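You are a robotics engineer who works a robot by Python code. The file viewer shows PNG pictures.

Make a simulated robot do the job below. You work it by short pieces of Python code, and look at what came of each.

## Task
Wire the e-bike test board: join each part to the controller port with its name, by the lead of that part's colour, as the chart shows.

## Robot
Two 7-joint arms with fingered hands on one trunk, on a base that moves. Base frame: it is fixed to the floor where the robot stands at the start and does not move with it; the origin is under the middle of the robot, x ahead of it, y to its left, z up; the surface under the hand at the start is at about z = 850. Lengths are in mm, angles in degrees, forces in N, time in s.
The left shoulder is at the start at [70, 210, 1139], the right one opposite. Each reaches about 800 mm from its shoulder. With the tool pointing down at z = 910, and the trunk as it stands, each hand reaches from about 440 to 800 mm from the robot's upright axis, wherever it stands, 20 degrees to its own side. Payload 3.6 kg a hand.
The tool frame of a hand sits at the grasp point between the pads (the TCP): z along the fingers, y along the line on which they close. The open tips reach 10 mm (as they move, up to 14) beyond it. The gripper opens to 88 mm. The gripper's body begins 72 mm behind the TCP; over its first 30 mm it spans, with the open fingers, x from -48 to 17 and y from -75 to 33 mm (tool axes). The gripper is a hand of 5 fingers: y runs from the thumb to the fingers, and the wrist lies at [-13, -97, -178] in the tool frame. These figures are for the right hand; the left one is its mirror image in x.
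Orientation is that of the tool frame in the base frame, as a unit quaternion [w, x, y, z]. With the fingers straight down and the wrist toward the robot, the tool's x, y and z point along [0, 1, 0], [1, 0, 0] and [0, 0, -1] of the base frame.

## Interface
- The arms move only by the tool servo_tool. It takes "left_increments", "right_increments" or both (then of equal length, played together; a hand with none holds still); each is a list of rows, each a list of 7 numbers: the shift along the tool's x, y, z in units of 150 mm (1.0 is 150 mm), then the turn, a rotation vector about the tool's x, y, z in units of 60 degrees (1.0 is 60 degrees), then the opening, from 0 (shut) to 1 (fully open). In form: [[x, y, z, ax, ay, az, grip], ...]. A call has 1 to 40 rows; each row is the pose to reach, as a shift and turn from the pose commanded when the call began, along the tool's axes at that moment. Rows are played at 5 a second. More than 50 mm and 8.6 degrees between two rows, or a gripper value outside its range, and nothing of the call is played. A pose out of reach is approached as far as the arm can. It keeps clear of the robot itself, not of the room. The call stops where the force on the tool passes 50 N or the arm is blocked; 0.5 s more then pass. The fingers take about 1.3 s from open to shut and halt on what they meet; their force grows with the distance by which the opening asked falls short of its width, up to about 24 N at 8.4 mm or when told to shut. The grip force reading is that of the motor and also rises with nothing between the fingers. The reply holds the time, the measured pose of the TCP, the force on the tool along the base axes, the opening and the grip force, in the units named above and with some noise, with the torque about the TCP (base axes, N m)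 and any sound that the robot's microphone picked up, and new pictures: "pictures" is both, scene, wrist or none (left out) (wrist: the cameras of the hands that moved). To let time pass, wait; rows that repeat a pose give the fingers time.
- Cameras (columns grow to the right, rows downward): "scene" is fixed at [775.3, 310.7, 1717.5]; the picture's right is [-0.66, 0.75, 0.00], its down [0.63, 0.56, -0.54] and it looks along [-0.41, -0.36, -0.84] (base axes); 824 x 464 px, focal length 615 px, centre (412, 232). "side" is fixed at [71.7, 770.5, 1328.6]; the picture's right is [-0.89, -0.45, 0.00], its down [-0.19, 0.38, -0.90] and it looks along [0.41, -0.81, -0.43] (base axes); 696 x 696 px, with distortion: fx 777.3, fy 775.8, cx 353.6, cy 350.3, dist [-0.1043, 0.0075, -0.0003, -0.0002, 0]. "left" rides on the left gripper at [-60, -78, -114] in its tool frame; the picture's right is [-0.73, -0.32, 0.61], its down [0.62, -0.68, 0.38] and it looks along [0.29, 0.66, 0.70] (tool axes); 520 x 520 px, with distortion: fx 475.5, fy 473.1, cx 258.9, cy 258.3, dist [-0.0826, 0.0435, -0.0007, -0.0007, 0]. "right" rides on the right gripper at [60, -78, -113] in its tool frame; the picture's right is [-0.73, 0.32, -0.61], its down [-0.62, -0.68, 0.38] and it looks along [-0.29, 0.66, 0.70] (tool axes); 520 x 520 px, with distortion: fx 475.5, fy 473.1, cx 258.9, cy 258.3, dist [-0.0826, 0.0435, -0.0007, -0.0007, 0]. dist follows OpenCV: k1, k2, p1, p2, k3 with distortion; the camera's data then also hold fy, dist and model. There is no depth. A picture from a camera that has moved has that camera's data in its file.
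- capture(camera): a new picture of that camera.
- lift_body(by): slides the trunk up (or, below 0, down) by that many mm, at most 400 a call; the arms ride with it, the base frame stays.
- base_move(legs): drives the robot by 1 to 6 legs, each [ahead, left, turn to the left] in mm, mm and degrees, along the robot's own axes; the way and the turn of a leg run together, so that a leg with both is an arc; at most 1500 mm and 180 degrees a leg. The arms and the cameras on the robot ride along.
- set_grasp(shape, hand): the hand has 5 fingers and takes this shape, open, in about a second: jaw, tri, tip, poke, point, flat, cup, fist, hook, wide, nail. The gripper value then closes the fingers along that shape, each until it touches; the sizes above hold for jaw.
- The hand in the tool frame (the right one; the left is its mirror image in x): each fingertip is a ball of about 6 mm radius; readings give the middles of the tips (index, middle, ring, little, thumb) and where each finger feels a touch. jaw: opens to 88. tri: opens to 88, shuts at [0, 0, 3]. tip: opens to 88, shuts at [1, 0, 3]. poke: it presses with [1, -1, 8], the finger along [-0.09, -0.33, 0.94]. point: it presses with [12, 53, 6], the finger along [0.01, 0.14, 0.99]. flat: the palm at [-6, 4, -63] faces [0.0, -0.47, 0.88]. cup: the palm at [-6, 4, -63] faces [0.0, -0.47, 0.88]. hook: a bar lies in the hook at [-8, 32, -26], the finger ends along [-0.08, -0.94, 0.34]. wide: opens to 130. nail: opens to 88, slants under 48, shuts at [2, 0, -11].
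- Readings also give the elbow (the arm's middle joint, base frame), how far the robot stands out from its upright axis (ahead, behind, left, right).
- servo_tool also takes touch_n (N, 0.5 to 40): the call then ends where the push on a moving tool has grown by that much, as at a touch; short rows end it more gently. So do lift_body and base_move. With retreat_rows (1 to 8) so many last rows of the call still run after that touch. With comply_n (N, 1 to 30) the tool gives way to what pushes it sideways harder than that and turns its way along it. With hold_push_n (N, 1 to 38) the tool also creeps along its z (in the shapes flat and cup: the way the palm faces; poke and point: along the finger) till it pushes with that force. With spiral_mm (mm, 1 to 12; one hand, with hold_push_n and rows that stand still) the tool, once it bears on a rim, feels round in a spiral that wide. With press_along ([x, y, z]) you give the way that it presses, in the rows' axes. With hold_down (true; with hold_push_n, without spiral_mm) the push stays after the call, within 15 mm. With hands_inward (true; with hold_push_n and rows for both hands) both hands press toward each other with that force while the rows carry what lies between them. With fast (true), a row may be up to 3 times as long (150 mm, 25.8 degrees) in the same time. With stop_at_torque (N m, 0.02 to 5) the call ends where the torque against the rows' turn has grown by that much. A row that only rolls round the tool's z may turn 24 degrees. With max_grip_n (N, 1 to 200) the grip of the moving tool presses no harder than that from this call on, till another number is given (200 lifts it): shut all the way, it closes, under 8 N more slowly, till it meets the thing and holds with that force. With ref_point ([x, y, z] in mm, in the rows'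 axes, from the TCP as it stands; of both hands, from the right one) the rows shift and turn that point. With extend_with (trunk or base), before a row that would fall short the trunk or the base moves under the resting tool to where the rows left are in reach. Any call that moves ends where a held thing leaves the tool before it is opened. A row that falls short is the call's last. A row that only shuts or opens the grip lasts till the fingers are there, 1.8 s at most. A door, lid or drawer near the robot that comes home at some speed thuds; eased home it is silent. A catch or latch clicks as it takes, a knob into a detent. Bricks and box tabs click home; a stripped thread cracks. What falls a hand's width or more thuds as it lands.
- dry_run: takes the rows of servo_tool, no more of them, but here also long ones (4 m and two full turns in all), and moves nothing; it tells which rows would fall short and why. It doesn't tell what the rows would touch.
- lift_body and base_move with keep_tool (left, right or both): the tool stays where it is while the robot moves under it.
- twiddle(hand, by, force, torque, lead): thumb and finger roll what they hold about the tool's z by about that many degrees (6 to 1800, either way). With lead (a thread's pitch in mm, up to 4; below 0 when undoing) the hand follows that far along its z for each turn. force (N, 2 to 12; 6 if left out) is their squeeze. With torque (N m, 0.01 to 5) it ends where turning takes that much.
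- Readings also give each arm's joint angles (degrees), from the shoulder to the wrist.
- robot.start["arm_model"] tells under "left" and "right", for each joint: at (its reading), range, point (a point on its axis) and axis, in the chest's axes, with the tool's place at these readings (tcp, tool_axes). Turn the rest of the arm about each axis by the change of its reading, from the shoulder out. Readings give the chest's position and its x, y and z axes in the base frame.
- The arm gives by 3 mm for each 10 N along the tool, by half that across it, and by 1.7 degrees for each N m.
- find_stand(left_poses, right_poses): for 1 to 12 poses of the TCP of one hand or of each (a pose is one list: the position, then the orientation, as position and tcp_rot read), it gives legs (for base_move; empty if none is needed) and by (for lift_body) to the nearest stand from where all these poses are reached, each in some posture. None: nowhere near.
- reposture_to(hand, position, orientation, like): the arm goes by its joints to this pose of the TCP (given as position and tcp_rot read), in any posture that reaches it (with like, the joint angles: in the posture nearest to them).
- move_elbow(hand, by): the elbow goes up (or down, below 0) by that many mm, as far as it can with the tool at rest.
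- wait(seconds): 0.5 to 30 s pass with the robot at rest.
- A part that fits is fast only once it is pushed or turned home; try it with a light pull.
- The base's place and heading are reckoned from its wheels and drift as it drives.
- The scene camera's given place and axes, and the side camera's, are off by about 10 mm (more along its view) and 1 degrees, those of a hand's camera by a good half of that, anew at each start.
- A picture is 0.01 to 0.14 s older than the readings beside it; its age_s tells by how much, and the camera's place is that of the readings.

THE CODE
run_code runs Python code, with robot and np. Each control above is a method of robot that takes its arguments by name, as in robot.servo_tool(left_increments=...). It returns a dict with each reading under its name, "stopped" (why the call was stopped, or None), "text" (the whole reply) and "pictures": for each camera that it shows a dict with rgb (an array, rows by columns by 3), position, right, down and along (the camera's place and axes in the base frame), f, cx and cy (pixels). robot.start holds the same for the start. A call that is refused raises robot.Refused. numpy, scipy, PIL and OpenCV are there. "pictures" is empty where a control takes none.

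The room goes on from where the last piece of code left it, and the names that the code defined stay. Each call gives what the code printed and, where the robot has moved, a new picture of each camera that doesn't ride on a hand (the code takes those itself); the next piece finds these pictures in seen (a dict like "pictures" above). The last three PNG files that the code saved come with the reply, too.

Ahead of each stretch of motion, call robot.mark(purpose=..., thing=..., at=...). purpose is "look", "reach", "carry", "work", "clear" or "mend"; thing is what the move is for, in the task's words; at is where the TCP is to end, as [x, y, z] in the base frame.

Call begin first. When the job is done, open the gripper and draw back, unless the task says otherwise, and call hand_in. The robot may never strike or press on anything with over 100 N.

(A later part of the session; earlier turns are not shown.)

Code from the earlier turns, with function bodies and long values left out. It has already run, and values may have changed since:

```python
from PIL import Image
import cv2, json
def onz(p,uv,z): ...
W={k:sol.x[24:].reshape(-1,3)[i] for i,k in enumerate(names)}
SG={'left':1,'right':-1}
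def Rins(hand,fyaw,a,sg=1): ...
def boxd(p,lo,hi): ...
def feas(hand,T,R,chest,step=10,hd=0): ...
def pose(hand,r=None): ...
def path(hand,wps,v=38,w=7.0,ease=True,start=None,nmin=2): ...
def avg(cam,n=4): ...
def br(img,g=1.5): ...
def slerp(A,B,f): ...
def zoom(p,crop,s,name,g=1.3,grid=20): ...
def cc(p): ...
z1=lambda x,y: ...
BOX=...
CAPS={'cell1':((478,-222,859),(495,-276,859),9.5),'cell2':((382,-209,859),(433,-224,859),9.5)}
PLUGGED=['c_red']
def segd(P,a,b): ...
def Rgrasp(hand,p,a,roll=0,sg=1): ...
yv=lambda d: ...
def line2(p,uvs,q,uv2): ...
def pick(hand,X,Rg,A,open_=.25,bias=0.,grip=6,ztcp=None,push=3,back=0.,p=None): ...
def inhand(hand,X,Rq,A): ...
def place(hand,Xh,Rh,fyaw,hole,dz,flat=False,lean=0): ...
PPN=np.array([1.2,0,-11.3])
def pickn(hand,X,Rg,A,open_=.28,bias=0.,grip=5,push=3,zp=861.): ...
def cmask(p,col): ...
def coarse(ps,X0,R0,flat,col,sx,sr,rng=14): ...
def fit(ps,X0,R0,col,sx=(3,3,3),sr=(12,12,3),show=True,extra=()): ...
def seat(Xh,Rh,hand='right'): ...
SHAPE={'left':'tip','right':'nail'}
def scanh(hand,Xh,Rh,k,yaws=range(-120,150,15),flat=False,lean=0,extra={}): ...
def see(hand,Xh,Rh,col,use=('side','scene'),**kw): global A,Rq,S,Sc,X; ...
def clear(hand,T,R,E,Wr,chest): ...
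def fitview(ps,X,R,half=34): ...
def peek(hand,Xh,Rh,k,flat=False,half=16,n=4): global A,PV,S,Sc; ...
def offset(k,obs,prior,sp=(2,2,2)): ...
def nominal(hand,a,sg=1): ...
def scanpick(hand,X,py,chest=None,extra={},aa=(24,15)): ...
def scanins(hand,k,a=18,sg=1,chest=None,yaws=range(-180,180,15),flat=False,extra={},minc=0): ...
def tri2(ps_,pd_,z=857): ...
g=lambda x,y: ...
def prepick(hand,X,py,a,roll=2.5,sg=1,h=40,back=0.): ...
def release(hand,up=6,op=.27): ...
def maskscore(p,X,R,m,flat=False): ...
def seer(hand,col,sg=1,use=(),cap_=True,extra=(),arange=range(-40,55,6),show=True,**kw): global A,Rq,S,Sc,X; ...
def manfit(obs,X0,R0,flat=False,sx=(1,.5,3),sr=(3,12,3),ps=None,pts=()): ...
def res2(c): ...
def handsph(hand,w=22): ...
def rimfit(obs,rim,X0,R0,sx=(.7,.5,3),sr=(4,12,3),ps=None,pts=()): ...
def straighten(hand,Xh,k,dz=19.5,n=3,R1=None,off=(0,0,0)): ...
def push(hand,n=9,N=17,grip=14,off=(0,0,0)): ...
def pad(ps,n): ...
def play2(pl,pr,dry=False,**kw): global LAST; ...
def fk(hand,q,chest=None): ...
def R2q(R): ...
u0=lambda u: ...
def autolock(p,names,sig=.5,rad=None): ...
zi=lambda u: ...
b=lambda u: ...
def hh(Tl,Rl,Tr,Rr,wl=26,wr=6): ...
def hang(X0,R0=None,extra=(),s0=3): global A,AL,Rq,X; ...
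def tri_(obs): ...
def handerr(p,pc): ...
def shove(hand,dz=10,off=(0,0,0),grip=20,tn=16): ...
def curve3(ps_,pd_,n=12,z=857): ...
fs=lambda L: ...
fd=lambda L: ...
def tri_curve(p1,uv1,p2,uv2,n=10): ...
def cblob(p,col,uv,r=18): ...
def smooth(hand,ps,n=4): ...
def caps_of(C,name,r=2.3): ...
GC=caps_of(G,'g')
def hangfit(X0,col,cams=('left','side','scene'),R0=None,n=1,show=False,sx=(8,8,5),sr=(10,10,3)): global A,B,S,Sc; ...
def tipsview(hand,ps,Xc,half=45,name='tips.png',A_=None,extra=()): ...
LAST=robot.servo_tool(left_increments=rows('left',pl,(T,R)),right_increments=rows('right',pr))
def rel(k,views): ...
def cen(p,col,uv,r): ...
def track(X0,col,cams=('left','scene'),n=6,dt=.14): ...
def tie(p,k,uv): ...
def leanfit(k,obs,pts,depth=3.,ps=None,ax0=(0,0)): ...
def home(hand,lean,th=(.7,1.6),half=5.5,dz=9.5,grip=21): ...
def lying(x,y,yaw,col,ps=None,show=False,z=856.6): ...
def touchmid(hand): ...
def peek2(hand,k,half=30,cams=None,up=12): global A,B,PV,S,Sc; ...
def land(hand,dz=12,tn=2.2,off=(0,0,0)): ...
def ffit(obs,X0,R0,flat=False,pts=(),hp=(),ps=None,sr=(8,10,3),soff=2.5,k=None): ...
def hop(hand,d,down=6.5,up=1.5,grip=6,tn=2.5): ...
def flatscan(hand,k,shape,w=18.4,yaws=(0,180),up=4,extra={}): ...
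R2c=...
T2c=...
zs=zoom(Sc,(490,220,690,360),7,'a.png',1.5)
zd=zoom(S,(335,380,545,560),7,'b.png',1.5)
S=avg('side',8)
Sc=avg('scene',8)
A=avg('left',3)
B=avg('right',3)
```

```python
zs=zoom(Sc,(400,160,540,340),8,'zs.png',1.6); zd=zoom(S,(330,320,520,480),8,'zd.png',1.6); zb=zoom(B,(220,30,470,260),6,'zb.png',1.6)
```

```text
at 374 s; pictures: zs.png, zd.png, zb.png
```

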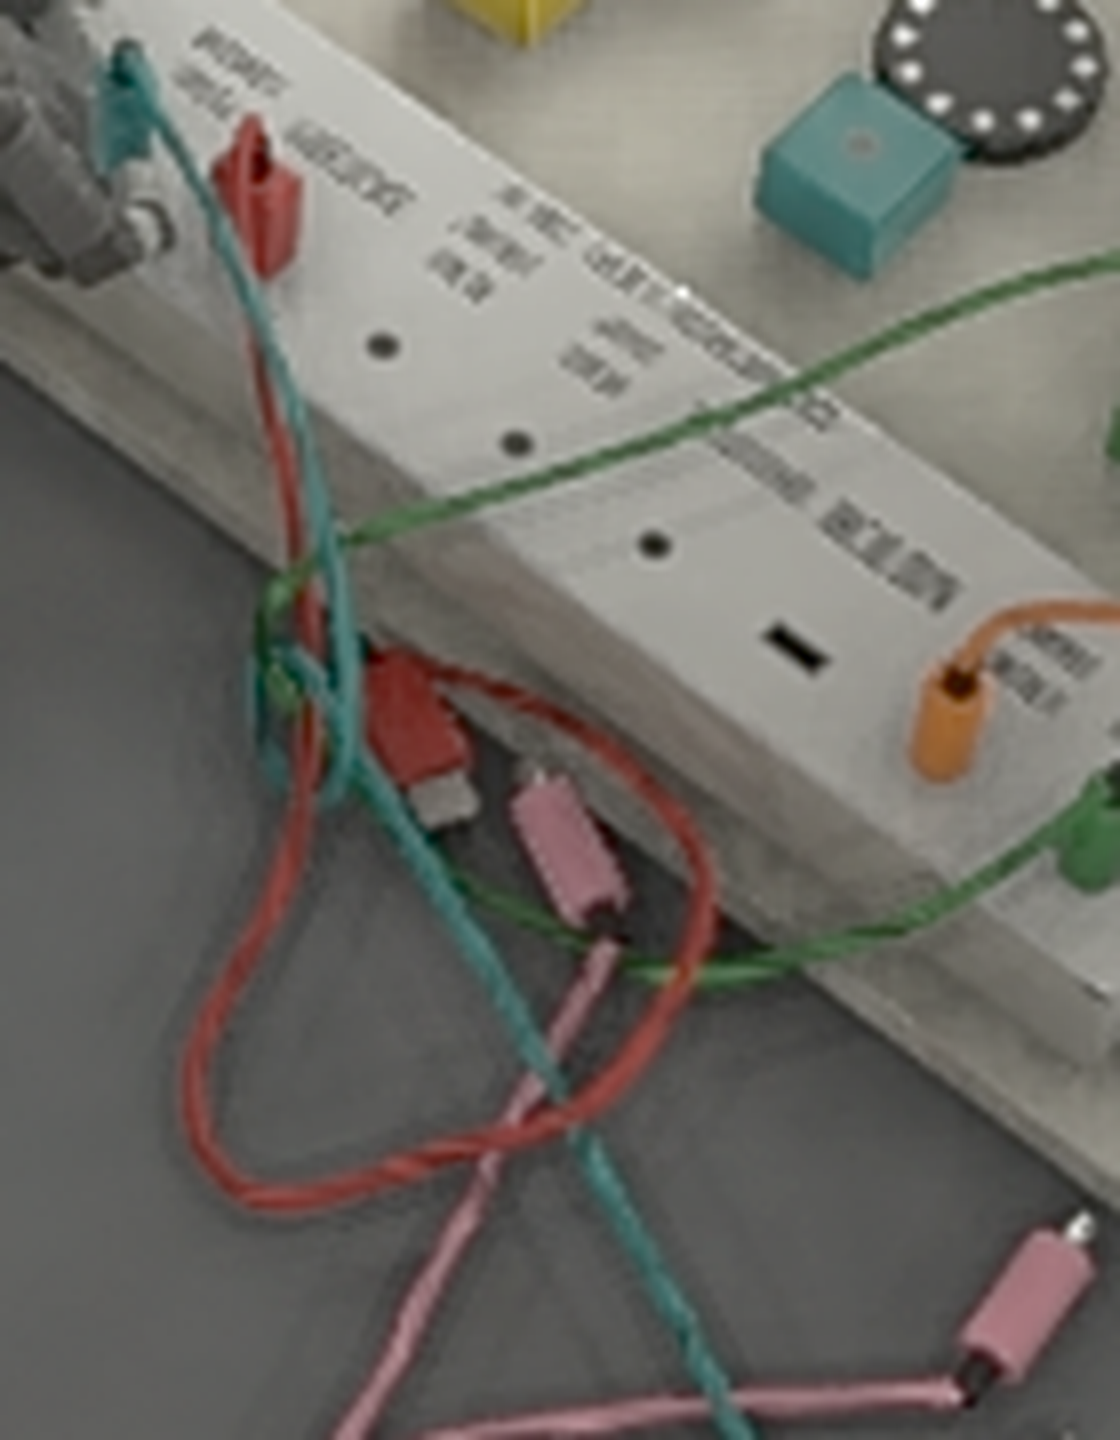

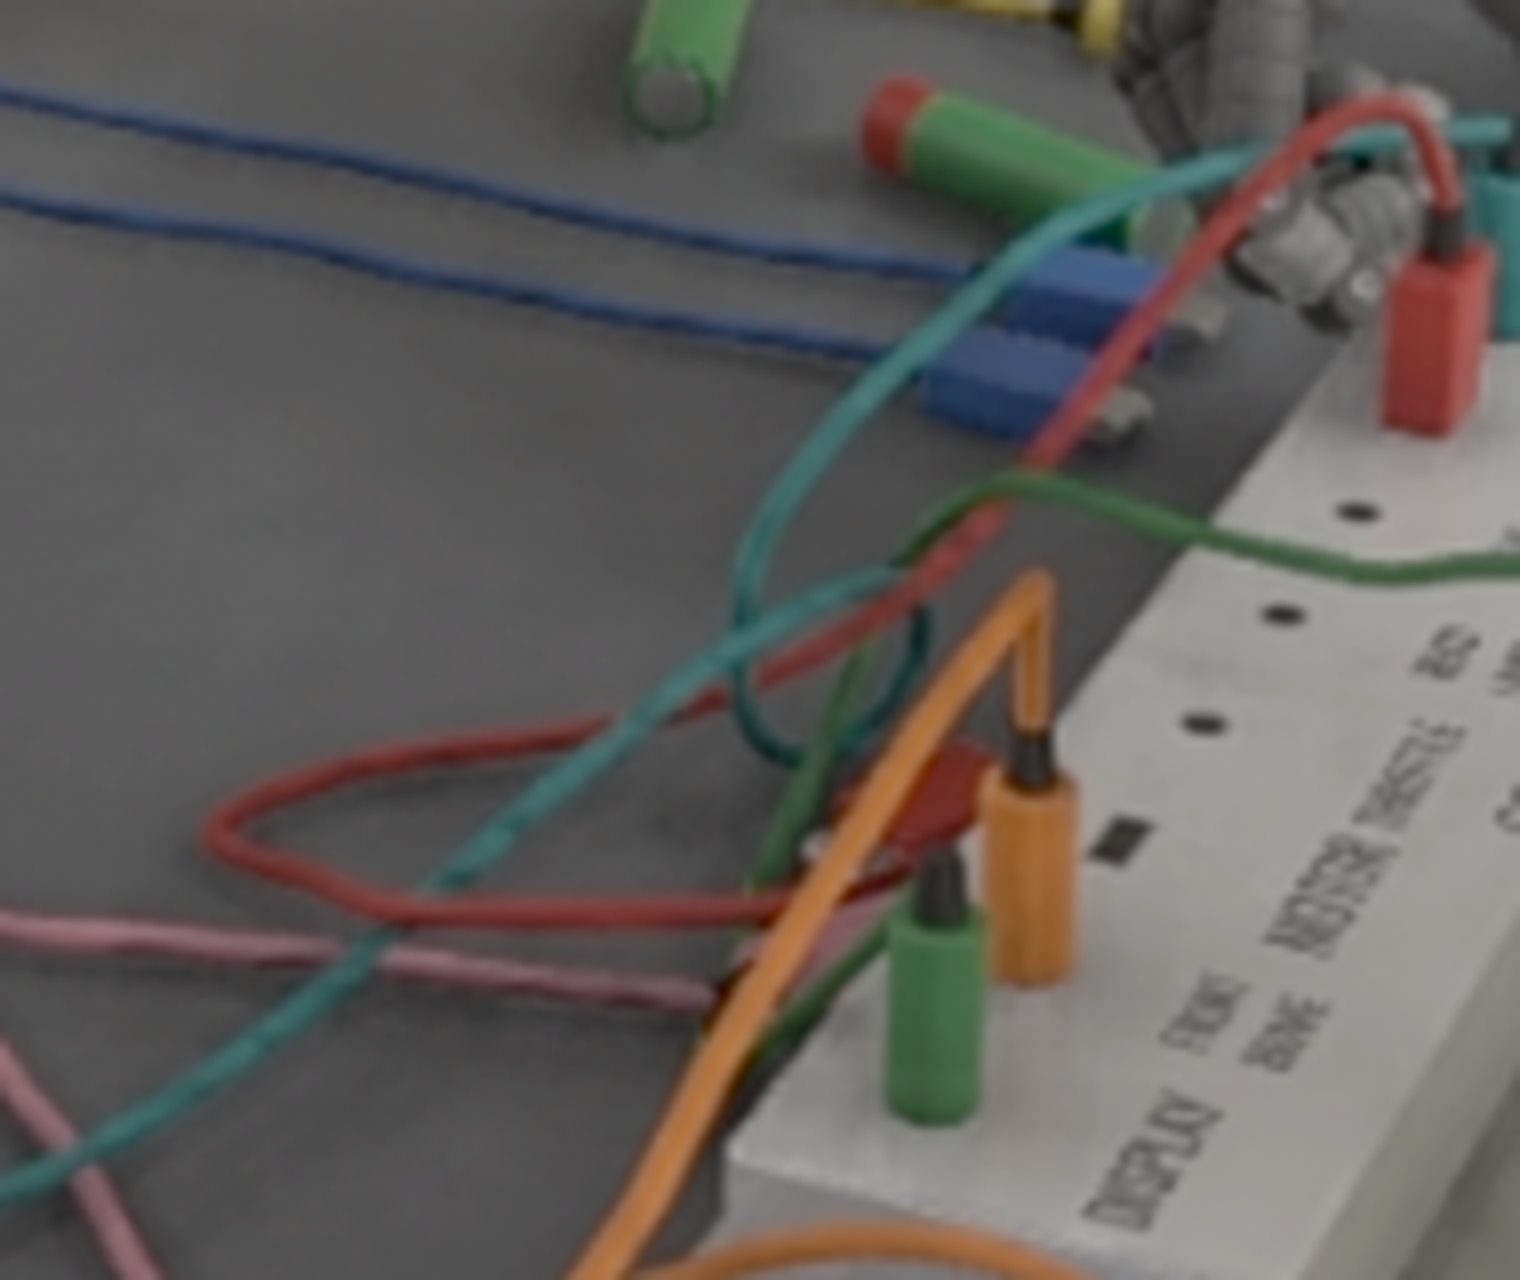

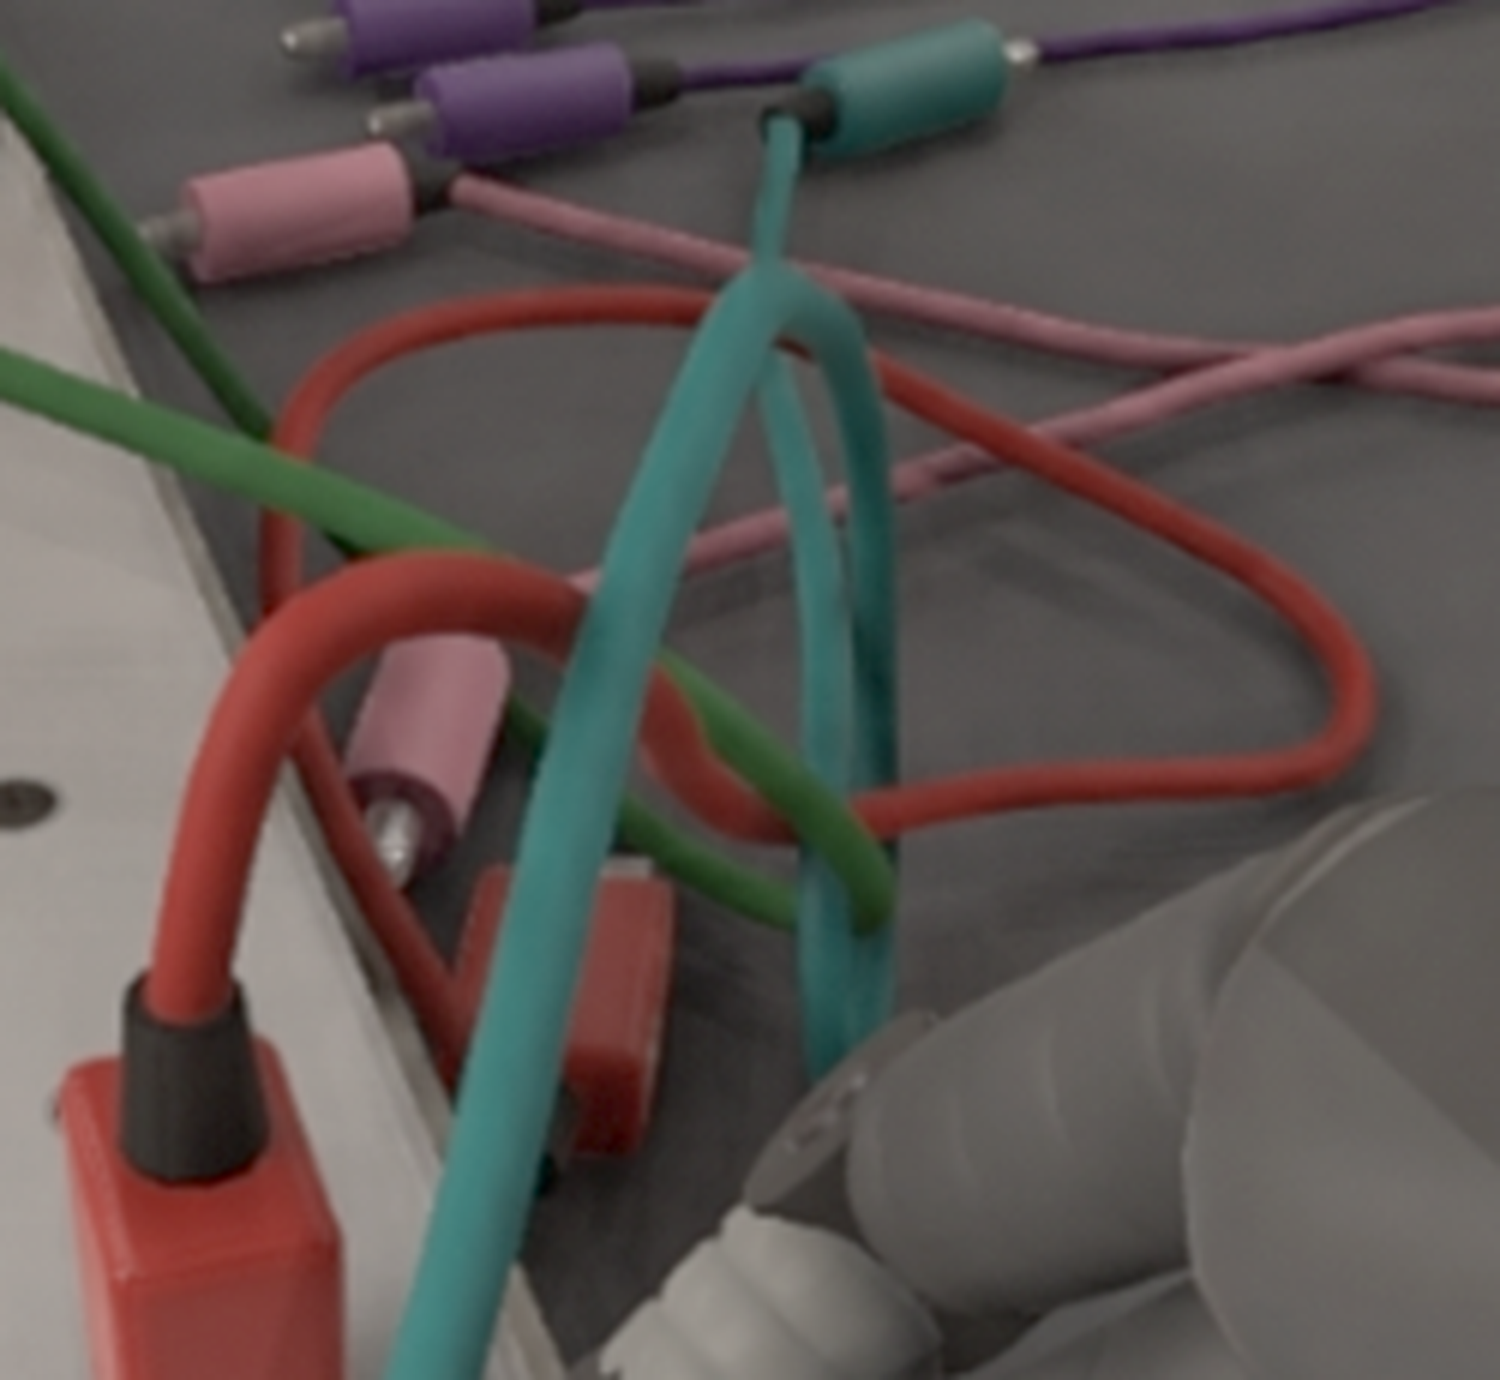

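```python
np.set_printoptions(suppress=True,precision=1,linewidth=170)
m=lambda f,P:[f(*p) for p in P]
R2=tri_curve(Sc,m(zs,[(200,1040),(195,1120),(240,1190),(300,1197),(400,1170),(500,1140),(580,1110),(640,1050),(690,970),(710,890),(680,830),(610,750),(540,705),(450,675)]),B,m(zb,[(1290,775),(1360,700),(1320,620),(1200,530),(1050,455),(880,360),(740,310),(620,300),(450,315),(340,370),(290,450),(280,560),(290,680),(320,780),(390,920),(460,1050)]),16)
print(R2)
T2=tri_curve(Sc,m(zs,[(330,720),(370,790),(450,900),(510,1010),(560,1100),(610,1200),(680,1330),(740,1435)]),S,m(zd,[(890,578),(800,610),(700,670),(600,755),(450,880),(380,950),(250,1060),(100,1150),(0,1195)]),10); print(T2)
P1=tri_curve(Sc,m(zs,[(605,945),(550,1060),(490,1160),(420,1310),(350,1435)]),S,m(zd,[(720,995),(600,980),(400,960),(200,940),(0,925)]),6); print(P1)
G2=tri_curve(Sc,m(zs,[(450,880),(520,915),(620,965),(700,977),(800,955),(920,920),(1000,865),(1070,820)]),B,m(zb,[(800,920),(700,880),(620,810),(520,720),(350,545),(260,420),(140,250),(0,80)]),10); print(G2)
G2b=tri_curve(Sc,m(zs,[(620,965),(700,977),(800,955),(920,920),(1000,865)]),S,m(zd,[(760,880),(735,980),(720,1050),(760,1050),(820,990),(885,930)]),6); print(G2b)
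old=list(PLUGGED)
for k in ['c_purple','c_white','c_yellow']:
    PLUGGED[:]=[x for x in W if x.startswith('c_') and x!=k]
    for h in('left','right'):
        scanins(h,k,29,1); scanins(h,k,45,-1)
PLUGGED[:]=old
```

```text
[[424.   22.9 857.1   0.1]
 [435.8  32.9 854.9   0.7]
 [440.5  46.6 852.5   0.2]
 [435.5  60.1 856.5   0.1]
 [424.8  69.3 861.8   0.3]
 [414.   77.9 866.6   0.1]
 [403.1  86.2 871.9   0. ]
 [390.9  92.8 875.9   0.3]
 [345.2  76.7 812.2   0. ]
 [361.6  91.3 881.5   0.2]
 [346.8  85.1 882.4   0. ]
 [332.3  70.4 873.5   0. ]
 [328.6  55.4 874.8   0. ]
 [325.7  39.1 872.4   0.1]
 [326.   22.5 868.5   0.1]
 [354.7  23.9 913.2   0. ]]
[[364.9   3.6 886.1   0.1]
 [371.7  21.8 884.7   0.1]
 [376.2  39.9 882.4   0.1]
 [381.3  56.8 878.6   0.1]
 [387.   73.3 874.    0.1]
 [392.1  89.2 868.7   0. ]
 [397.9 104.9 863.3   0. ]
 [403.8 121.  859.3   0.2]
 [410.3 137.3 857.5   0.1]
 [416.9 153.7 857.2   0. ]]
[[353.1  68.3 857.4   0.1]
 [377.2  75.7 858.1   0.1]
 [400.4  81.  857.4   0.1]
 [423.   87.7 857.4   0.1]
 [445.   94.2 856.9   0. ]
 [460.3  94.1 850.3  10.7]]
[[360.3  34.1 852.1   0. ]
 [356.8  49.  851.5   0.1]
 [353.4  63.9 851.4   0. ]
 [348.8  78.3 853.6   0.1]
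 [342.   91.  860.3   0.1]
 [334.8 102.1 871.4   0.1]
 [327.5 112.3 882.9   0. ]
 [319.3 120.7 894.1   0. ]
 [311.8 124.9 902.    6.9]
 [305.8 127.9 904.8  21.2]]
[[350.1  70.7 849.5   1.4]
 [345.1  86.  859.1   3.5]
 [338.2  98.9 869.7   0. ]
 [332.5 111.2 886.1   0. ]
 [326.7 122.  902.6   0. ]
 [311.4 125.9 905.3   0.1]]
left c_purple sg 1 a 29 
left c_purple sg -1 a 45 
right c_purple sg 1 a 29 
right c_purple sg -1 a 45 
left c_white sg 1 a 29 
left c_white sg -1 a 45 
right c_white sg 1 a 29 
right c_white sg -1 a 45 
left c_yellow sg 1 a 29 
left c_yellow sg -1 a 45 
right c_yellow sg 1 a 29 
right c_yellow sg -1 a 45
at 374 s; pictures: none, as the robot has not moved
```

```python
def plugd(P,k):
    Q=P-W[k]; rho=np.hypot(Q[:,0],Q[:,1])
    def cyl(r,z0,z1):
        q=np.c_[rho-r,np.abs(Q[:,2]-(z0+z1)/2)-(z1-z0)/2]; return np.linalg.norm(np.maximum(q,0),axis=1)+np.minimum(q.max(1),0)
    b=boxd(Q,(-6,-9.2,0),(6,9.2,28.1)) if k[2:] in('red','blue') else cyl(6.5,0,28.8)
    return np.minimum(b,cyl(3.4,28,38))
def hclear2(hand,T,R,w,plugs,extra={},n=2,skip=()):
    H=handsph(hand,w); P=T+H[:,:3]@R.T; d={}
    for k,(lo,hi) in BOX.items(): x=boxd(P,lo,hi)-H[:,3]; d[k]=(x.min(),x.argmin())
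    for k in plugs: x=plugd(P,k)-H[:,3]; d['in_'+k]=(x.min(),x.argmin())
    for k,(a,b,r_) in {**CAPS,**extra}.items(): x=segd(P,a,b)-r_-H[:,3]; d[k]=(x.min(),x.argmin())
    return sorted([(round(float(v[0]),1),k,int(v[1])) for k,v in d.items() if k not in skip])[:n]
def scan2(hand,k,plugs,aa=(29,38,46),sgs=(1,-1),up=0,minc=-2.5,w=10,yaws=range(-180,180,10),extra={}):
    ch=LAST['chest position']
    for sg in sgs:
        for a in aa:
            out=[]
            for y in yaws:
                R=Rins(hand,y,a,sg); T=W[k]+[0,0,14.4+up]-R@(PPN*[-SG[hand],1,1]); c=hclear2(hand,T,R,w,[p for p in plugs if p!=k],extra,1,(k,))[0]
                if c[0]<minc: continue
                f=min(feas(hand,T,R,ch,15)[0],feas(hand,T+[0,0,40],R,ch,15)[0])
                if f>0: out.append('%d:m%d c%.0f %s/%d'%(y,f,c[0],c[1][3:] if c[1][:3]=='in_' else c[1],c[2]))
            if out: print(hand,k,'sg',sg,'a',a,' | '.join(out))
allc=[x for x in W if x.startswith('c_')]
for k in ['c_purple','c_white','c_yellow']:
    for h in('left','right'): scan2(h,k,allc+['p_green','p_orange','p_red'],up=2)
```

```text
left c_purple sg 1 a 29 -100:m19 c-1 c_white/60 | -90:m27 c-2 c_yellow/61 | -80:m36 c-1 c_yellow/61 | -70:m42 c0 c_yellow/62
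left c_purple sg 1 a 38 -100:m24 c0 c_white/60 | -90:m28 c3 c_white/60 | -80:m39 c7 c_white/60 | -70:m41 c8 ctl/0 | -60:m41 c-1 c_orange/74 | -50:m36 c-1 c_white/18
left c_purple sg 1 a 46 -110:m17 c-2 c_white/10 | -100:m26 c4 c_white/10 | -90:m28 c6 c_white/60 | -80:m38 c9 ctl/0 | -70:m39 c9 ctl/0 | -60:m40 c6 c_white/19 | -50:m36 c1 c_white/19
left c_purple sg -1 a 38 -130:m43 c-2 c_blue/68
left c_purple sg -1 a 46 -130:m39 c2 c_white/19 | -120:m35 c1 c_white/46
right c_purple sg 1 a 29 70:m37 c-0 c_teal/62 | 80:m32 c-1 c_teal/61 | 90:m23 c-2 c_teal/61 | 100:m16 c-1 c_red/60
right c_purple sg 1 a 38 50:m33 c-1 c_red/18 | 60:m37 c4 c_teal/23 | 70:m40 c8 ctl/0 | 80:m30 c7 c_red/60 | 90:m28 c3 c_red/60 | 100:m19 c0 c_red/60
right c_purple sg 1 a 46 50:m32 c1 c_red/19 | 60:m36 c6 c_red/19 | 70:m40 c9 ctl/0 | 80:m31 c9 ctl/0 | 90:m28 c6 c_red/60 | 100:m22 c4 c_red/10 | 110:m14 c-2 c_red/10
right c_purple sg -1 a 38 130:m41 c-2 c_pink/68
right c_purple sg -1 a 46 120:m32 c-2 c_red/35 | 130:m36 c2 c_red/19
left c_white sg 1 a 29 -100:m17 c-1 c_yellow/60 | -90:m27 c-2 c_blue/61 | -80:m32 c-1 c_blue/61 | -70:m42 c-0 c_blue/62 | 10:m31 c-2 c_purple/27
left c_white sg 1 a 38 -100:m22 c0 c_yellow/60 | -90:m29 c3 c_yellow/60 | -80:m35 c7 c_yellow/60 | -70:m43 c8 ctl/0 | -60:m39 c-1 c_green/74 | -50:m35 c-1 c_yellow/18 | 10:m27 c-2 c_yellow/15
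left c_white sg 1 a 46 -110:m16 c-2 c_yellow/10 | -100:m24 c4 c_yellow/10 | -90:m28 c6 c_yellow/60 | -80:m35 c8 ctl/0 | -70:m42 c8 ctl/0 | -60:m38 c6 c_yellow/19 | -50:m34 c1 c_yellow/19
left c_white sg -1 a 38 -130:m42 c-2 c_orange/68 | 170:m15 c-2 c_purple/7
left c_white sg -1 a 46 -130:m37 c2 c_yellow/19 | -120:m33 c1 c_yellow/46 | 170:m23 c-2 c_purple/7
right c_white sg 1 a 29 -10:m29 c-2 c_yellow/27 | 70:m42 c-0 c_red/62 | 80:m32 c-1 c_red/61 | 90:m27 c-2 c_red/61 | 100:m17 c-1 c_purple/60
right c_white sg 1 a 38 -10:m25 c-2 c_purple/15 | 50:m34 c-1 c_purple/18 | 60:m38 c-1 c_pink/74 | 70:m43 c8 ctl/0 | 80:m35 c7 c_purple/60 | 90:m27 c3 c_purple/60 | 100:m22 c0 c_purple/60
right c_white sg 1 a 46 -10:m23 c-2 c_purple/15 | 50:m33 c1 c_purple/19 | 60:m37 c6 c_purple/19 | 70:m41 c8 ctl/0 | 80:m35 c8 ctl/0 | 90:m26 c6 c_purple/60 | 100:m25 c4 c_purple/10 | 110:m16 c-2 c_purple/10
right c_white sg -1 a 38 -170:m13 c-2 c_yellow/7 | 130:m41 c-2 c_teal/68
right c_white sg -1 a 46 -170:m23 c-2 c_yellow/7 | 120:m32 c1 c_purple/46 | 130:m36 c2 c_purple/19
left c_yellow sg 1 a 29 -100:m17 c-1 c_blue/60 | -90:m24 c-2 c_orange/61 | -80:m34 c-1 c_orange/61 | -70:m38 c-0 c_orange/62
left c_yellow sg 1 a 38 -100:m19 c0 c_blue/60 | -90:m28 c3 c_blue/60 | -80:m32 c7 c_blue/60 | -70:m40 c8 ctl/0 | -60:m38 c4 c_orange/23 | -50:m34 c-0 c_blue/18
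left c_yellow sg 1 a 46 -110:m15 c-2 c_blue/10 | -100:m22 c4 c_blue/10 | -90:m30 c6 c_blue/60 | -80:m31 c8 ctl/0 | -70:m40 c8 ctl/0 | -60:m36 c7 c_blue/19 | -50:m32 c1 c_blue/19
left c_yellow sg -1 a 38 -130:m41 c-2 c_green/68
left c_yellow sg -1 a 46 -130:m36 c2 c_blue/19 | -120:m32 c-2 c_blue/35
right c_yellow sg 1 a 29 70:m40 c-0 c_purple/62 | 80:m36 c-1 c_purple/61 | 90:m26 c-2 c_purple/61 | 100:m19 c-1 c_white/60
right c_yellow sg 1 a 38 50:m35 c-1 c_white/18 | 60:m40 c-1 c_teal/74 | 70:m41 c8 ctl/0 | 80:m39 c7 c_white/60 | 90:m28 c3 c_white/60 | 100:m24 c0 c_white/60
right c_yellow sg 1 a 46 50:m35 c1 c_white/19 | 60:m39 c6 c_white/19 | 70:m39 c8 ctl/0 | 80:m38 c8 ctl/0 | 90:m29 c6 c_white/60 | 100:m24 c4 c_white/10 | 110:m17 c-2 c_white/10
right c_yellow sg -1 a 46 120:m34 c1 c_white/46 | 130:m38 c2 c_white/19
at 374 s; pictures: none, as the robot has not moved
```

```python
zs=zoom(Sc,(490,220,690,360),7,'zs.png',1.4); zd=zoom(S,(335,380,545,560),7,'zd.png',1.4); za=zoom(A,(280,230,520,510),5,'za.png',1.5)
```

```text
at 374 s; pictures: zs.png, zd.png, za.png
```

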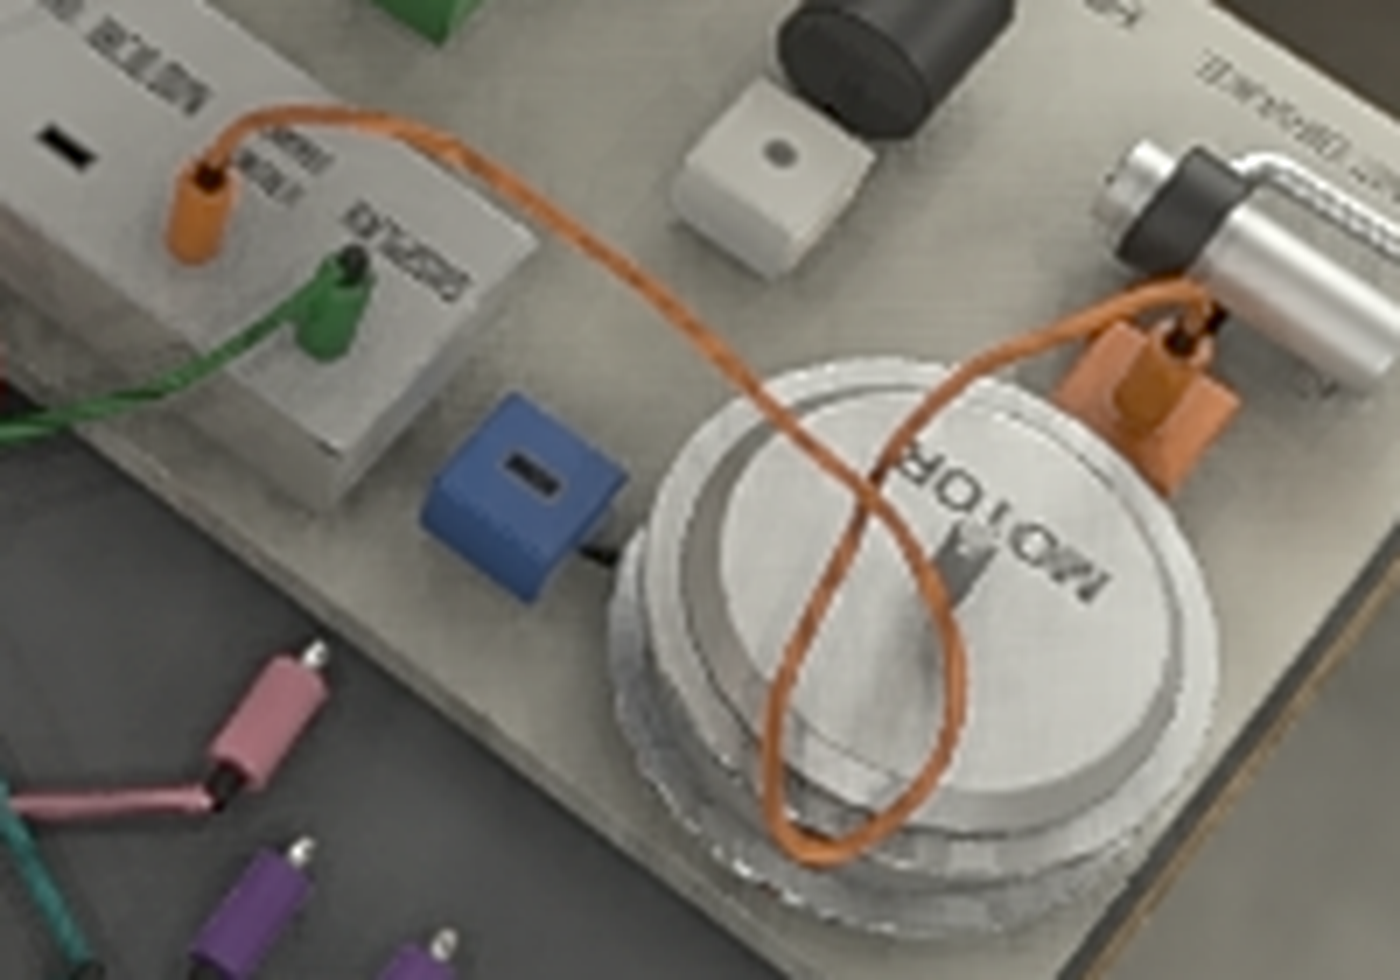

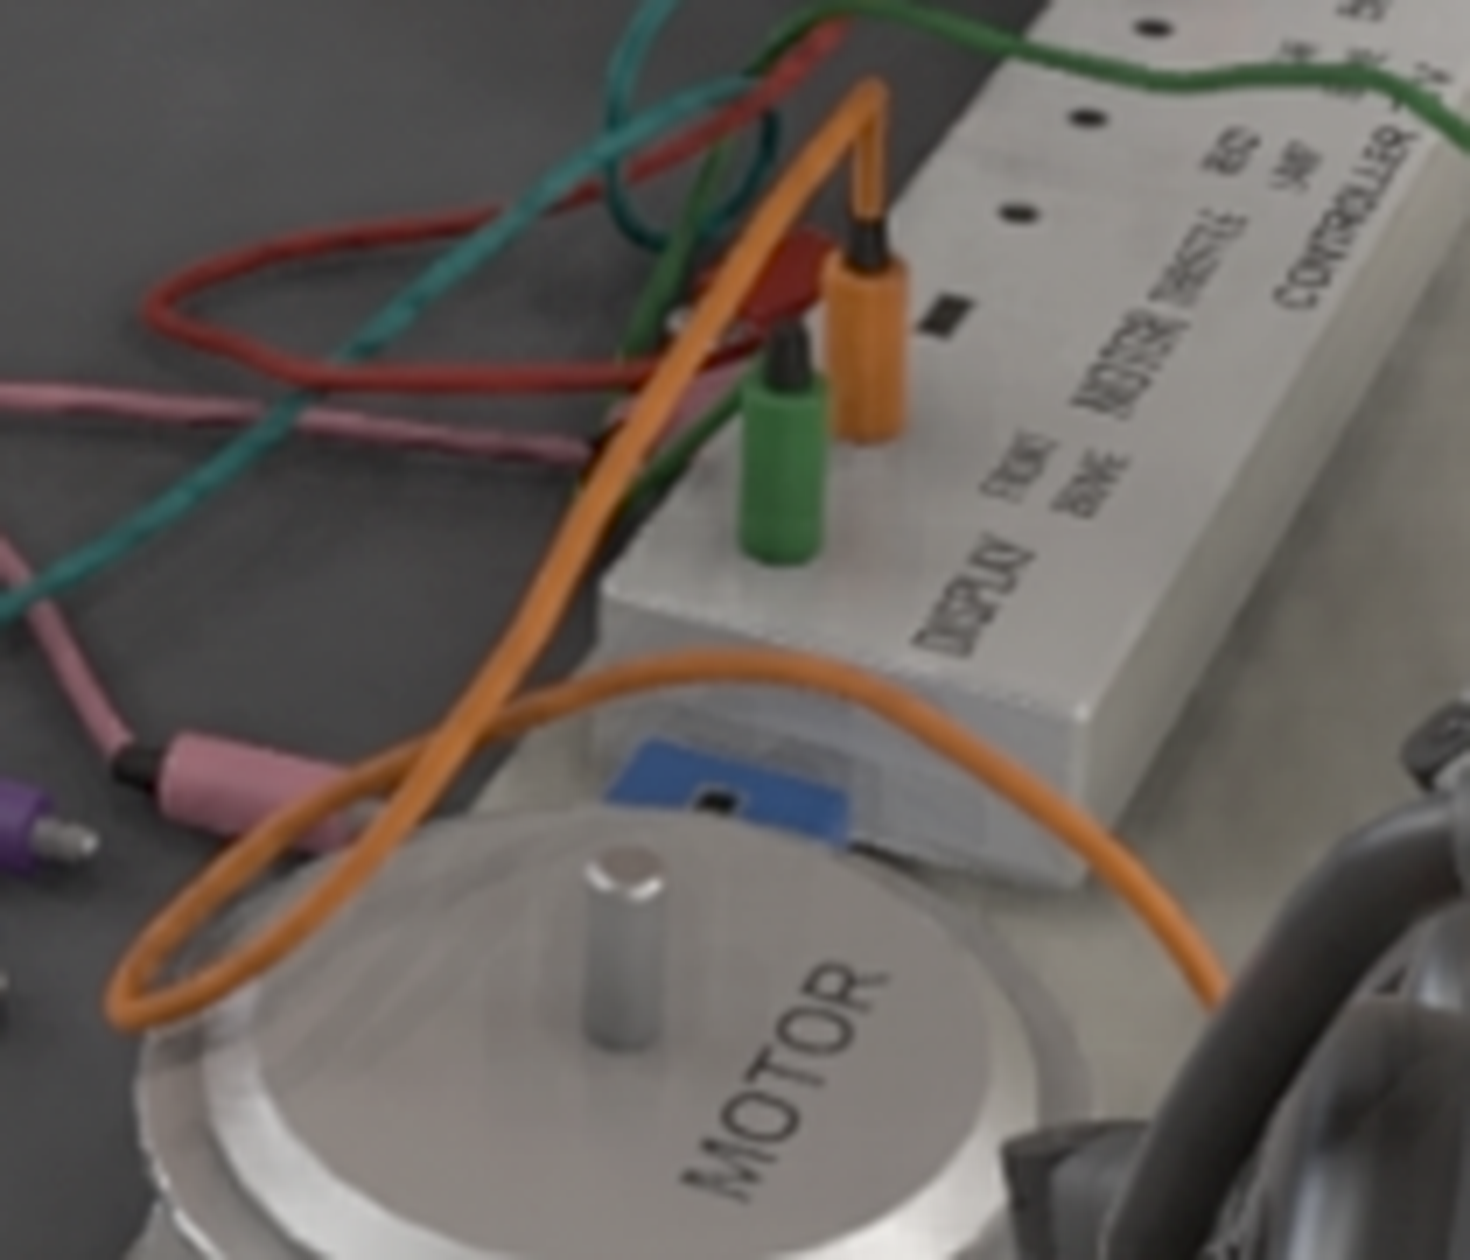

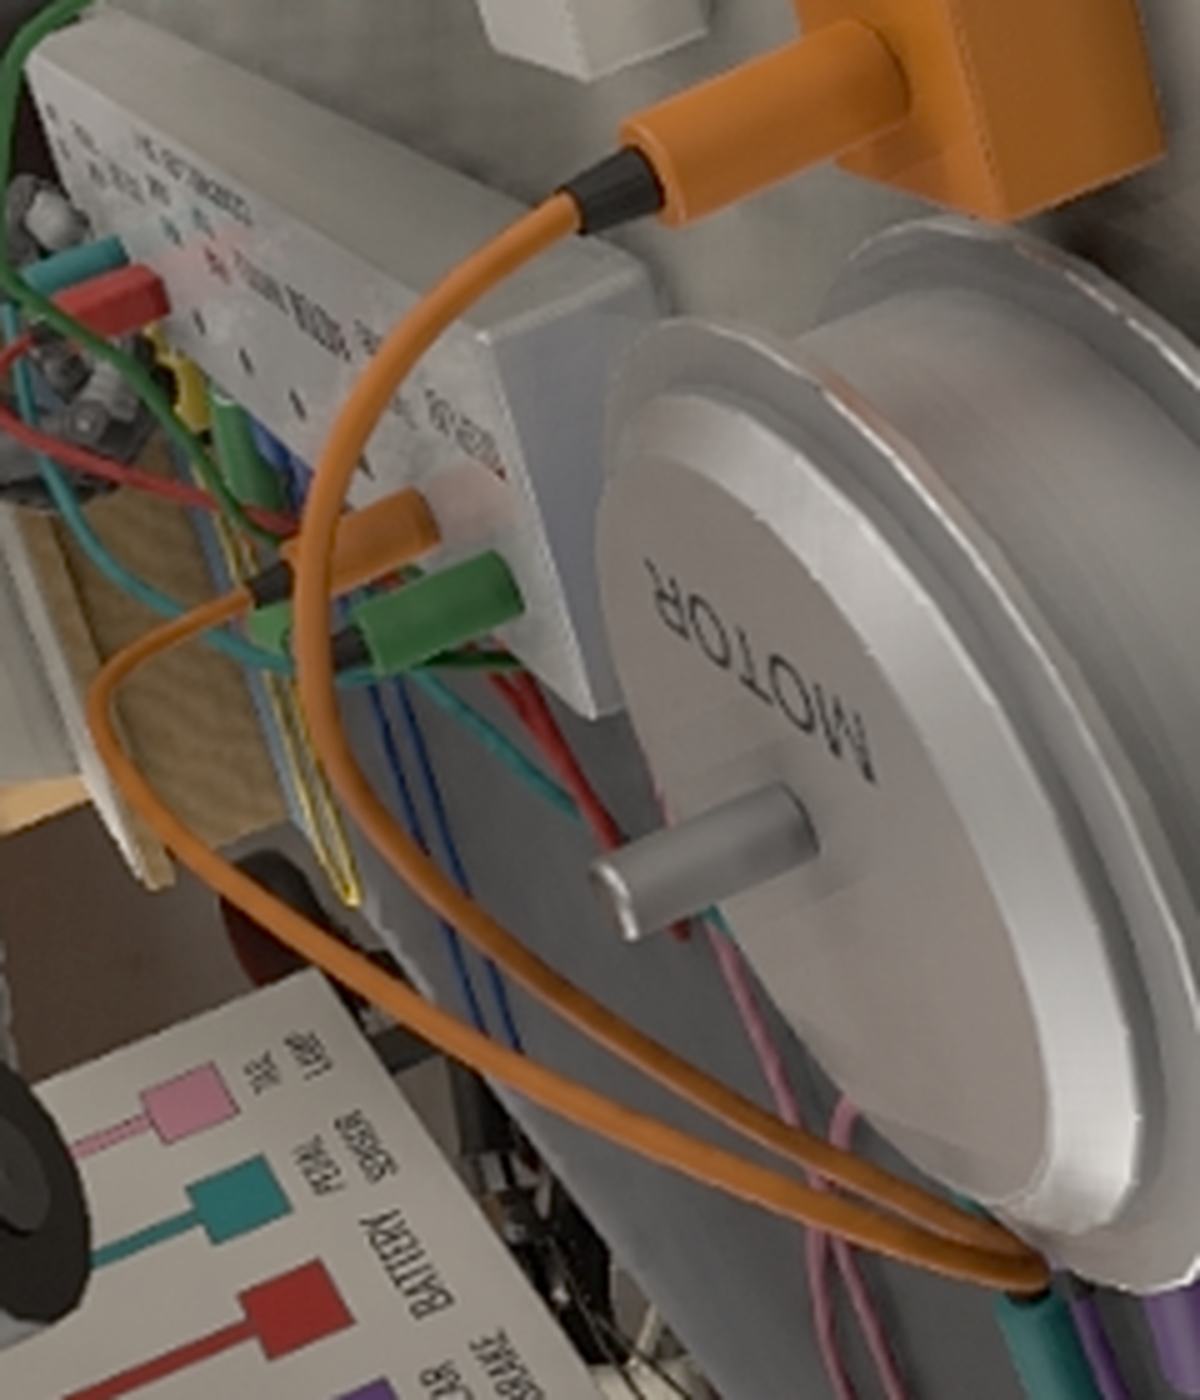

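```python
O1=tri_curve(Sc,m(zs,[(215,160),(250,125),(310,115),(400,128),(470,160),(560,220),(650,290),(760,395),(870,495),(930,580),(958,680),(940,760),(880,830),(825,857)]),S,m(zd,[(870,220),(872,90),(800,180),(720,300),(620,460),(540,620),(440,770),(370,865),(280,950),(180,1005),(120,1020)]),14); print(O1)
O2=tri_curve(Sc,m(zs,[(790,845),(770,780),(780,690),(830,580),(875,480),(920,420),(980,365),(1080,320),(1160,292)]),S,m(zd,[(115,1000),(180,920),(280,830),(400,760),(500,715),(620,675),(760,665),(880,700),(1000,780),(1120,870),(1225,1000)]),10); print(O2)
OC={**caps_of(O1[O1[:,3]<1.5],'o'),**caps_of(O2[O2[:,3]<1.5],'oo')}
ex={**OC,**caps_of(T2,'t2'),**caps_of(G2[:8],'g2_'),**GC}
P0=np.array([358,90,881.7])
for py,a in((202,10),(202,18),(195,14),(210,14)):
    Rg=Rgrasp('left',yv(py),a,0,1); Tg=P0-Rg@np.array([-1.2,0,-21.5]); print(py,a,Tg,feas('left',Tg,Rg,LAST['chest position'])[0],hclear2('left',Tg,Rg,24,PLUGGED,ex,5))
```

```text
[[302.7 103.6 943.8   0.1]
 [292.2 113.8 959.7   0.2]
 [287.3 132.4 970.1   0.1]
 [279.3 150.  965.    0.1]
 [284.6 171.3 973.8   0.2]
 [284.4 190.1 972.    0. ]
 [284.8 208.5 968.3   0.1]
 [285.2 226.8 963.9   0.1]
 [284.7 244.8 958.7   0.1]
 [286.  262.2 952.    0.1]
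 [290.5 277.8 941.4   0. ]
 [299.5 288.9 928.2   0.1]
 [313.1 291.5 914.4   0.2]
 [326.6 285.7 901.9   0.3]]
[[329.3 279.2 901.5   0.2]
 [322.5 267.1 911.5   0. ]
 [311.9 259.4 922.6   0. ]
 [299.4 256.  933.4   0.1]
 [285.9 252.4 942.6   0.1]
 [271.2 249.5 950.3   0.2]
 [255.8 250.3 956.6   0.1]
 [238.8 254.4 959.1   0. ]
 [219.8 261.3 956.7   0. ]
 [197.8 269.4 949.4   0. ]]
202 10 [355.6  89.  860.3] 52.43832580186552 [(-0.7, 't24', 39), (0.1, 't23', 39), (4.8, 't22', 6), (5.9, 't25', 41), (6.0, 'g2_4', 12)]
202 18 [352.9  87.9 860.9] 50.776699631625775 [(-4.0, 't24', 39), (-2.3, 't23', 39), (2.9, 't25', 41), (4.7, 't22', 6), (4.9, 'g2_4', 12)]
195 14 [354.1  89.  860.5] 48.9303499266978 [(-3.6, 't24', 39), (-3.5, 't23', 39), (5.6, 't22', 27), (5.7, 't25', 41), (7.6, 'g2_4', 12)]
210 14 [354.5  88.  860.5] 52.10469479282324 [(-1.0, 't24', 39), (0.6, 't23', 27), (1.7, 't22', 6), (2.5, 't25', 39), (3.0, 'g2_4', 12)]
at 374 s; pictures: none, as the robot has not moved
```

```python
def check2(hand,ps,extra={},plugs=None,skip=()):
    ch=LAST['chest position']; mg=[];cl=[]
    for i,(p,R,g) in enumerate(ps):
        mg.append(int(feas(hand,p,R,ch,15)[0])); cl.append((hclear2(hand,p,R,max(10,88*g),plugs or PLUGGED,extra,1,skip)[0],i))
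    print(hand,len(ps),'margin',mg); print('  clear',sorted(cl)[:4])
Rg=Rgrasp('left',yv(202),10,0,1); Tg=P0-Rg@np.array([-1.2,0,-21.5])
Tl,Rl=pose('left'); Tr,Rr=pose('right')
pl=path('left',[((290,250,1035),slerp(Rl,Rg,.55),.3),((358,105,1000),slerp(Rl,Rg,.95),.3),(Tg+[0,0,38],Rg,.28)],v=36,w=7)
Rp=Rgrasp('right',yv(180),37,0,1)
pr=path('right',[(Tr-yv(148)*30+[0,0,4],Rr,.22),((350,-165,950),slerp(Rr,Rp,.3),.25),((400,-205,965),Rp,.3)],v=16,w=4)
check2('left',pl,ex); check2('right',pr); play2(pl,pr,dry=True)
```

```text
left 17 margin [22, 28, 29, 25, 21, 18, 16, 15, 15, 15, 18, 21, 25, 30, 36, 41, 44]
  clear [((24.0, 'g2_6', 15), 16), ((32.4, 'g2_6', 14), 15), ((39.3, 'o0', 13), 14), ((51.6, 'o1', 15), 13)]
right 14 margin [44, 43, 40, 37, 34, 31, 28, 24, 24, 22, 18, 14, 11, 10]
  clear [((4.0, 'ctl', 0), 0), ((6.8, 'ctl', 12), 1), ((13.8, 'ctl', 12), 2), ((26.0, 'ctl', 12), 3)]
17 ['every row is in reach', 'left fingertips at the last pose, as now bent (base frame): [[363.0, 72.0, 909.0], [367.0, 98.0, 937.0], [380.0, 106.0, 941.0], [390.0, 111.0, 944.0], [349.0, 109.0, 909.0]]', 'right fingertips at the last pose, as now bent (base frame): [[404.0, -190.0, 974.0], [429.0, -209.0, 992.0], [446.0, -211.0, 991.0], [457.0, -212.0, 989.0], [404.0, -223.0, 976.0]]']
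at 374 s; pictures: scene, side
```

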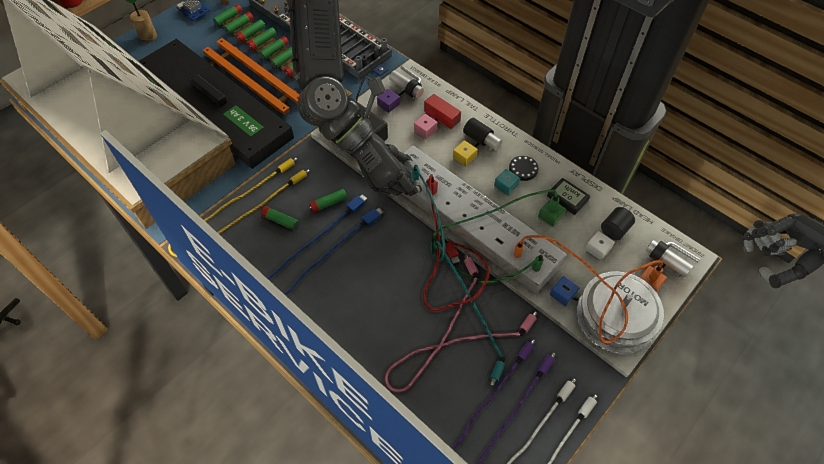

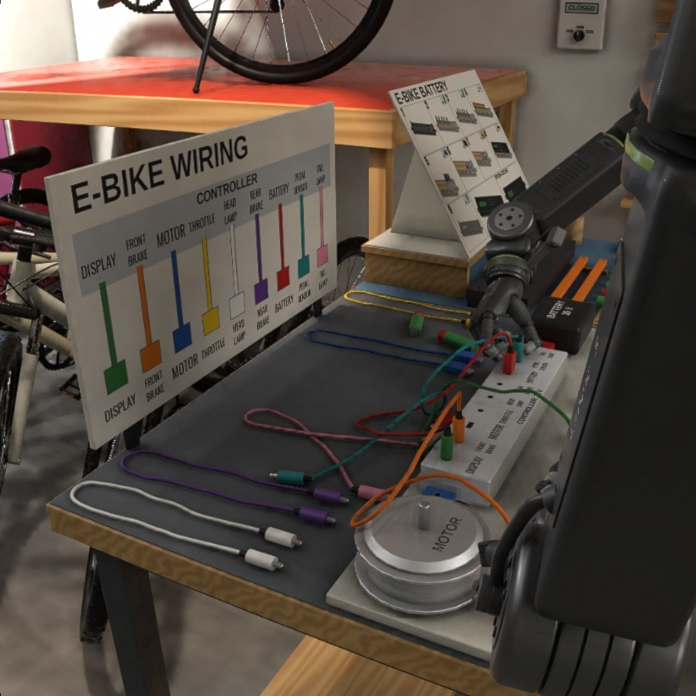

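```python
ch=LAST['chest position']
for X in[(390,-70),(410,-65),(440,-60),(420,-20)]:
    for a in(30,37):
        print(X,a,[(py,int(feas('right',np.array([X[0],X[1],861.]),Rgrasp('right',yv(py),a,0,1),ch,15)[0]),int(feas('right',np.array([X[0],X[1],920.]),Rgrasp('right',yv(py),a,0,1),ch,15)[0])) for py in(60,90,120,150,165,180,195,210)])
    print('  sg-1',[(py,int(feas('right',np.array([X[0],X[1],861.]),Rgrasp('right',yv(py),45,0,-1),ch,15)[0])) for py in(-90,-60,-30,0,30,60)])
SHAPE['right']='tip'
for hd,sg,a in((0,1,30),(0,1,37),(0,1,45),(180,-1,45),(180,-1,50)):
    R=Rins('right',hd,a,sg); T=W['p_red']+[0,0,14+3]-R@np.array([1,0,3.]); print(hd,sg,a,int(feas('right',T,R,ch,15)[0]),hclear2('right',T,R,16,PLUGGED,{},3,('p_red',)))
SHAPE['right']='nail'
```

```text
(390, -70) 30 [(60, 34, 30), (90, 47, 34), (120, 48, 44), (150, 42, 46), (165, 36, 35), (180, 23, 27), (195, 12, 19), (210, -99, 8)]
(390, -70) 37 [(60, 41, 33), (90, 41, 36), (120, 41, 48), (150, 38, 38), (165, 27, 31), (180, 13, 20), (195, -99, 8), (210, -99, -1)]
  sg-1 [(-90, 4), (-60, 22), (-30, 35), (0, 35), (30, 35), (60, 35)]
(410, -65) 30 [(60, 35, 30), (90, 48, 37), (120, 48, 48), (150, 43, 44), (165, 34, 35), (180, 20, 23), (195, -99, 14), (210, -99, 4)]
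(410, -65) 37 [(60, 40, 34), (90, 41, 40), (120, 41, 52), (150, 38, 37), (165, 22, 28), (180, -99, 16), (195, -99, 3), (210, -99, -99)]
  sg-1 [(-90, 5), (-60, 23), (-30, 35), (0, 35), (30, 35), (60, 35)]
(440, -60) 30 [(60, 36, 28), (90, 48, 42), (120, 48, 54), (150, 39, 41), (165, 26, 32), (180, -99, 20), (195, -99, 5), (210, -99, -99)]
(440, -60) 37 [(60, 40, 35), (90, 41, 45), (120, 41, 54), (150, 32, 37), (165, -99, 22), (180, -99, 6), (195, -99, -99), (210, -99, -99)]
  sg-1 [(-90, 6), (-60, 23), (-30, 35), (0, 35), (30, 35), (60, 30)]
(420, -20) 30 [(60, 30, 26), (90, 48, 39), (120, 48, 51), (150, 43, 45), (165, 33, 33), (180, 16, 23), (195, -99, 11), (210, -99, -99)]
(420, -20) 37 [(60, 37, 30), (90, 41, 43), (120, 41, 54), (150, 37, 35), (165, 20, 29), (180, -99, 14), (195, -99, -99), (210, -99, -99)]
  sg-1 [(-90, 3), (-60, 20), (-30, 35), (0, 35), (30, 35), (60, 34)]
0 1 30 36 [(1.5, 'batt', 15), (7.5, 'ctl', 3), (9.6, 'rb', 75)]
0 1 37 32 [(2.5, 'batt', 14), (8.3, 'ctl', 2), (26.7, 'rb', 75)]
0 1 45 29 [(3.0, 'batt', 14), (8.8, 'ctl', 1), (35.5, 'board', 0)]
180 -1 45 16 [(2.9, 'batt', 14), (7.7, 'ctl', 39), (30.4, 'board', 51)]
180 -1 50 22 [(3.2, 'batt', 14), (9.0, 'ctl', 1), (34.8, 'board', 0)]
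at 374 s; pictures: none, as the robot has not moved
```

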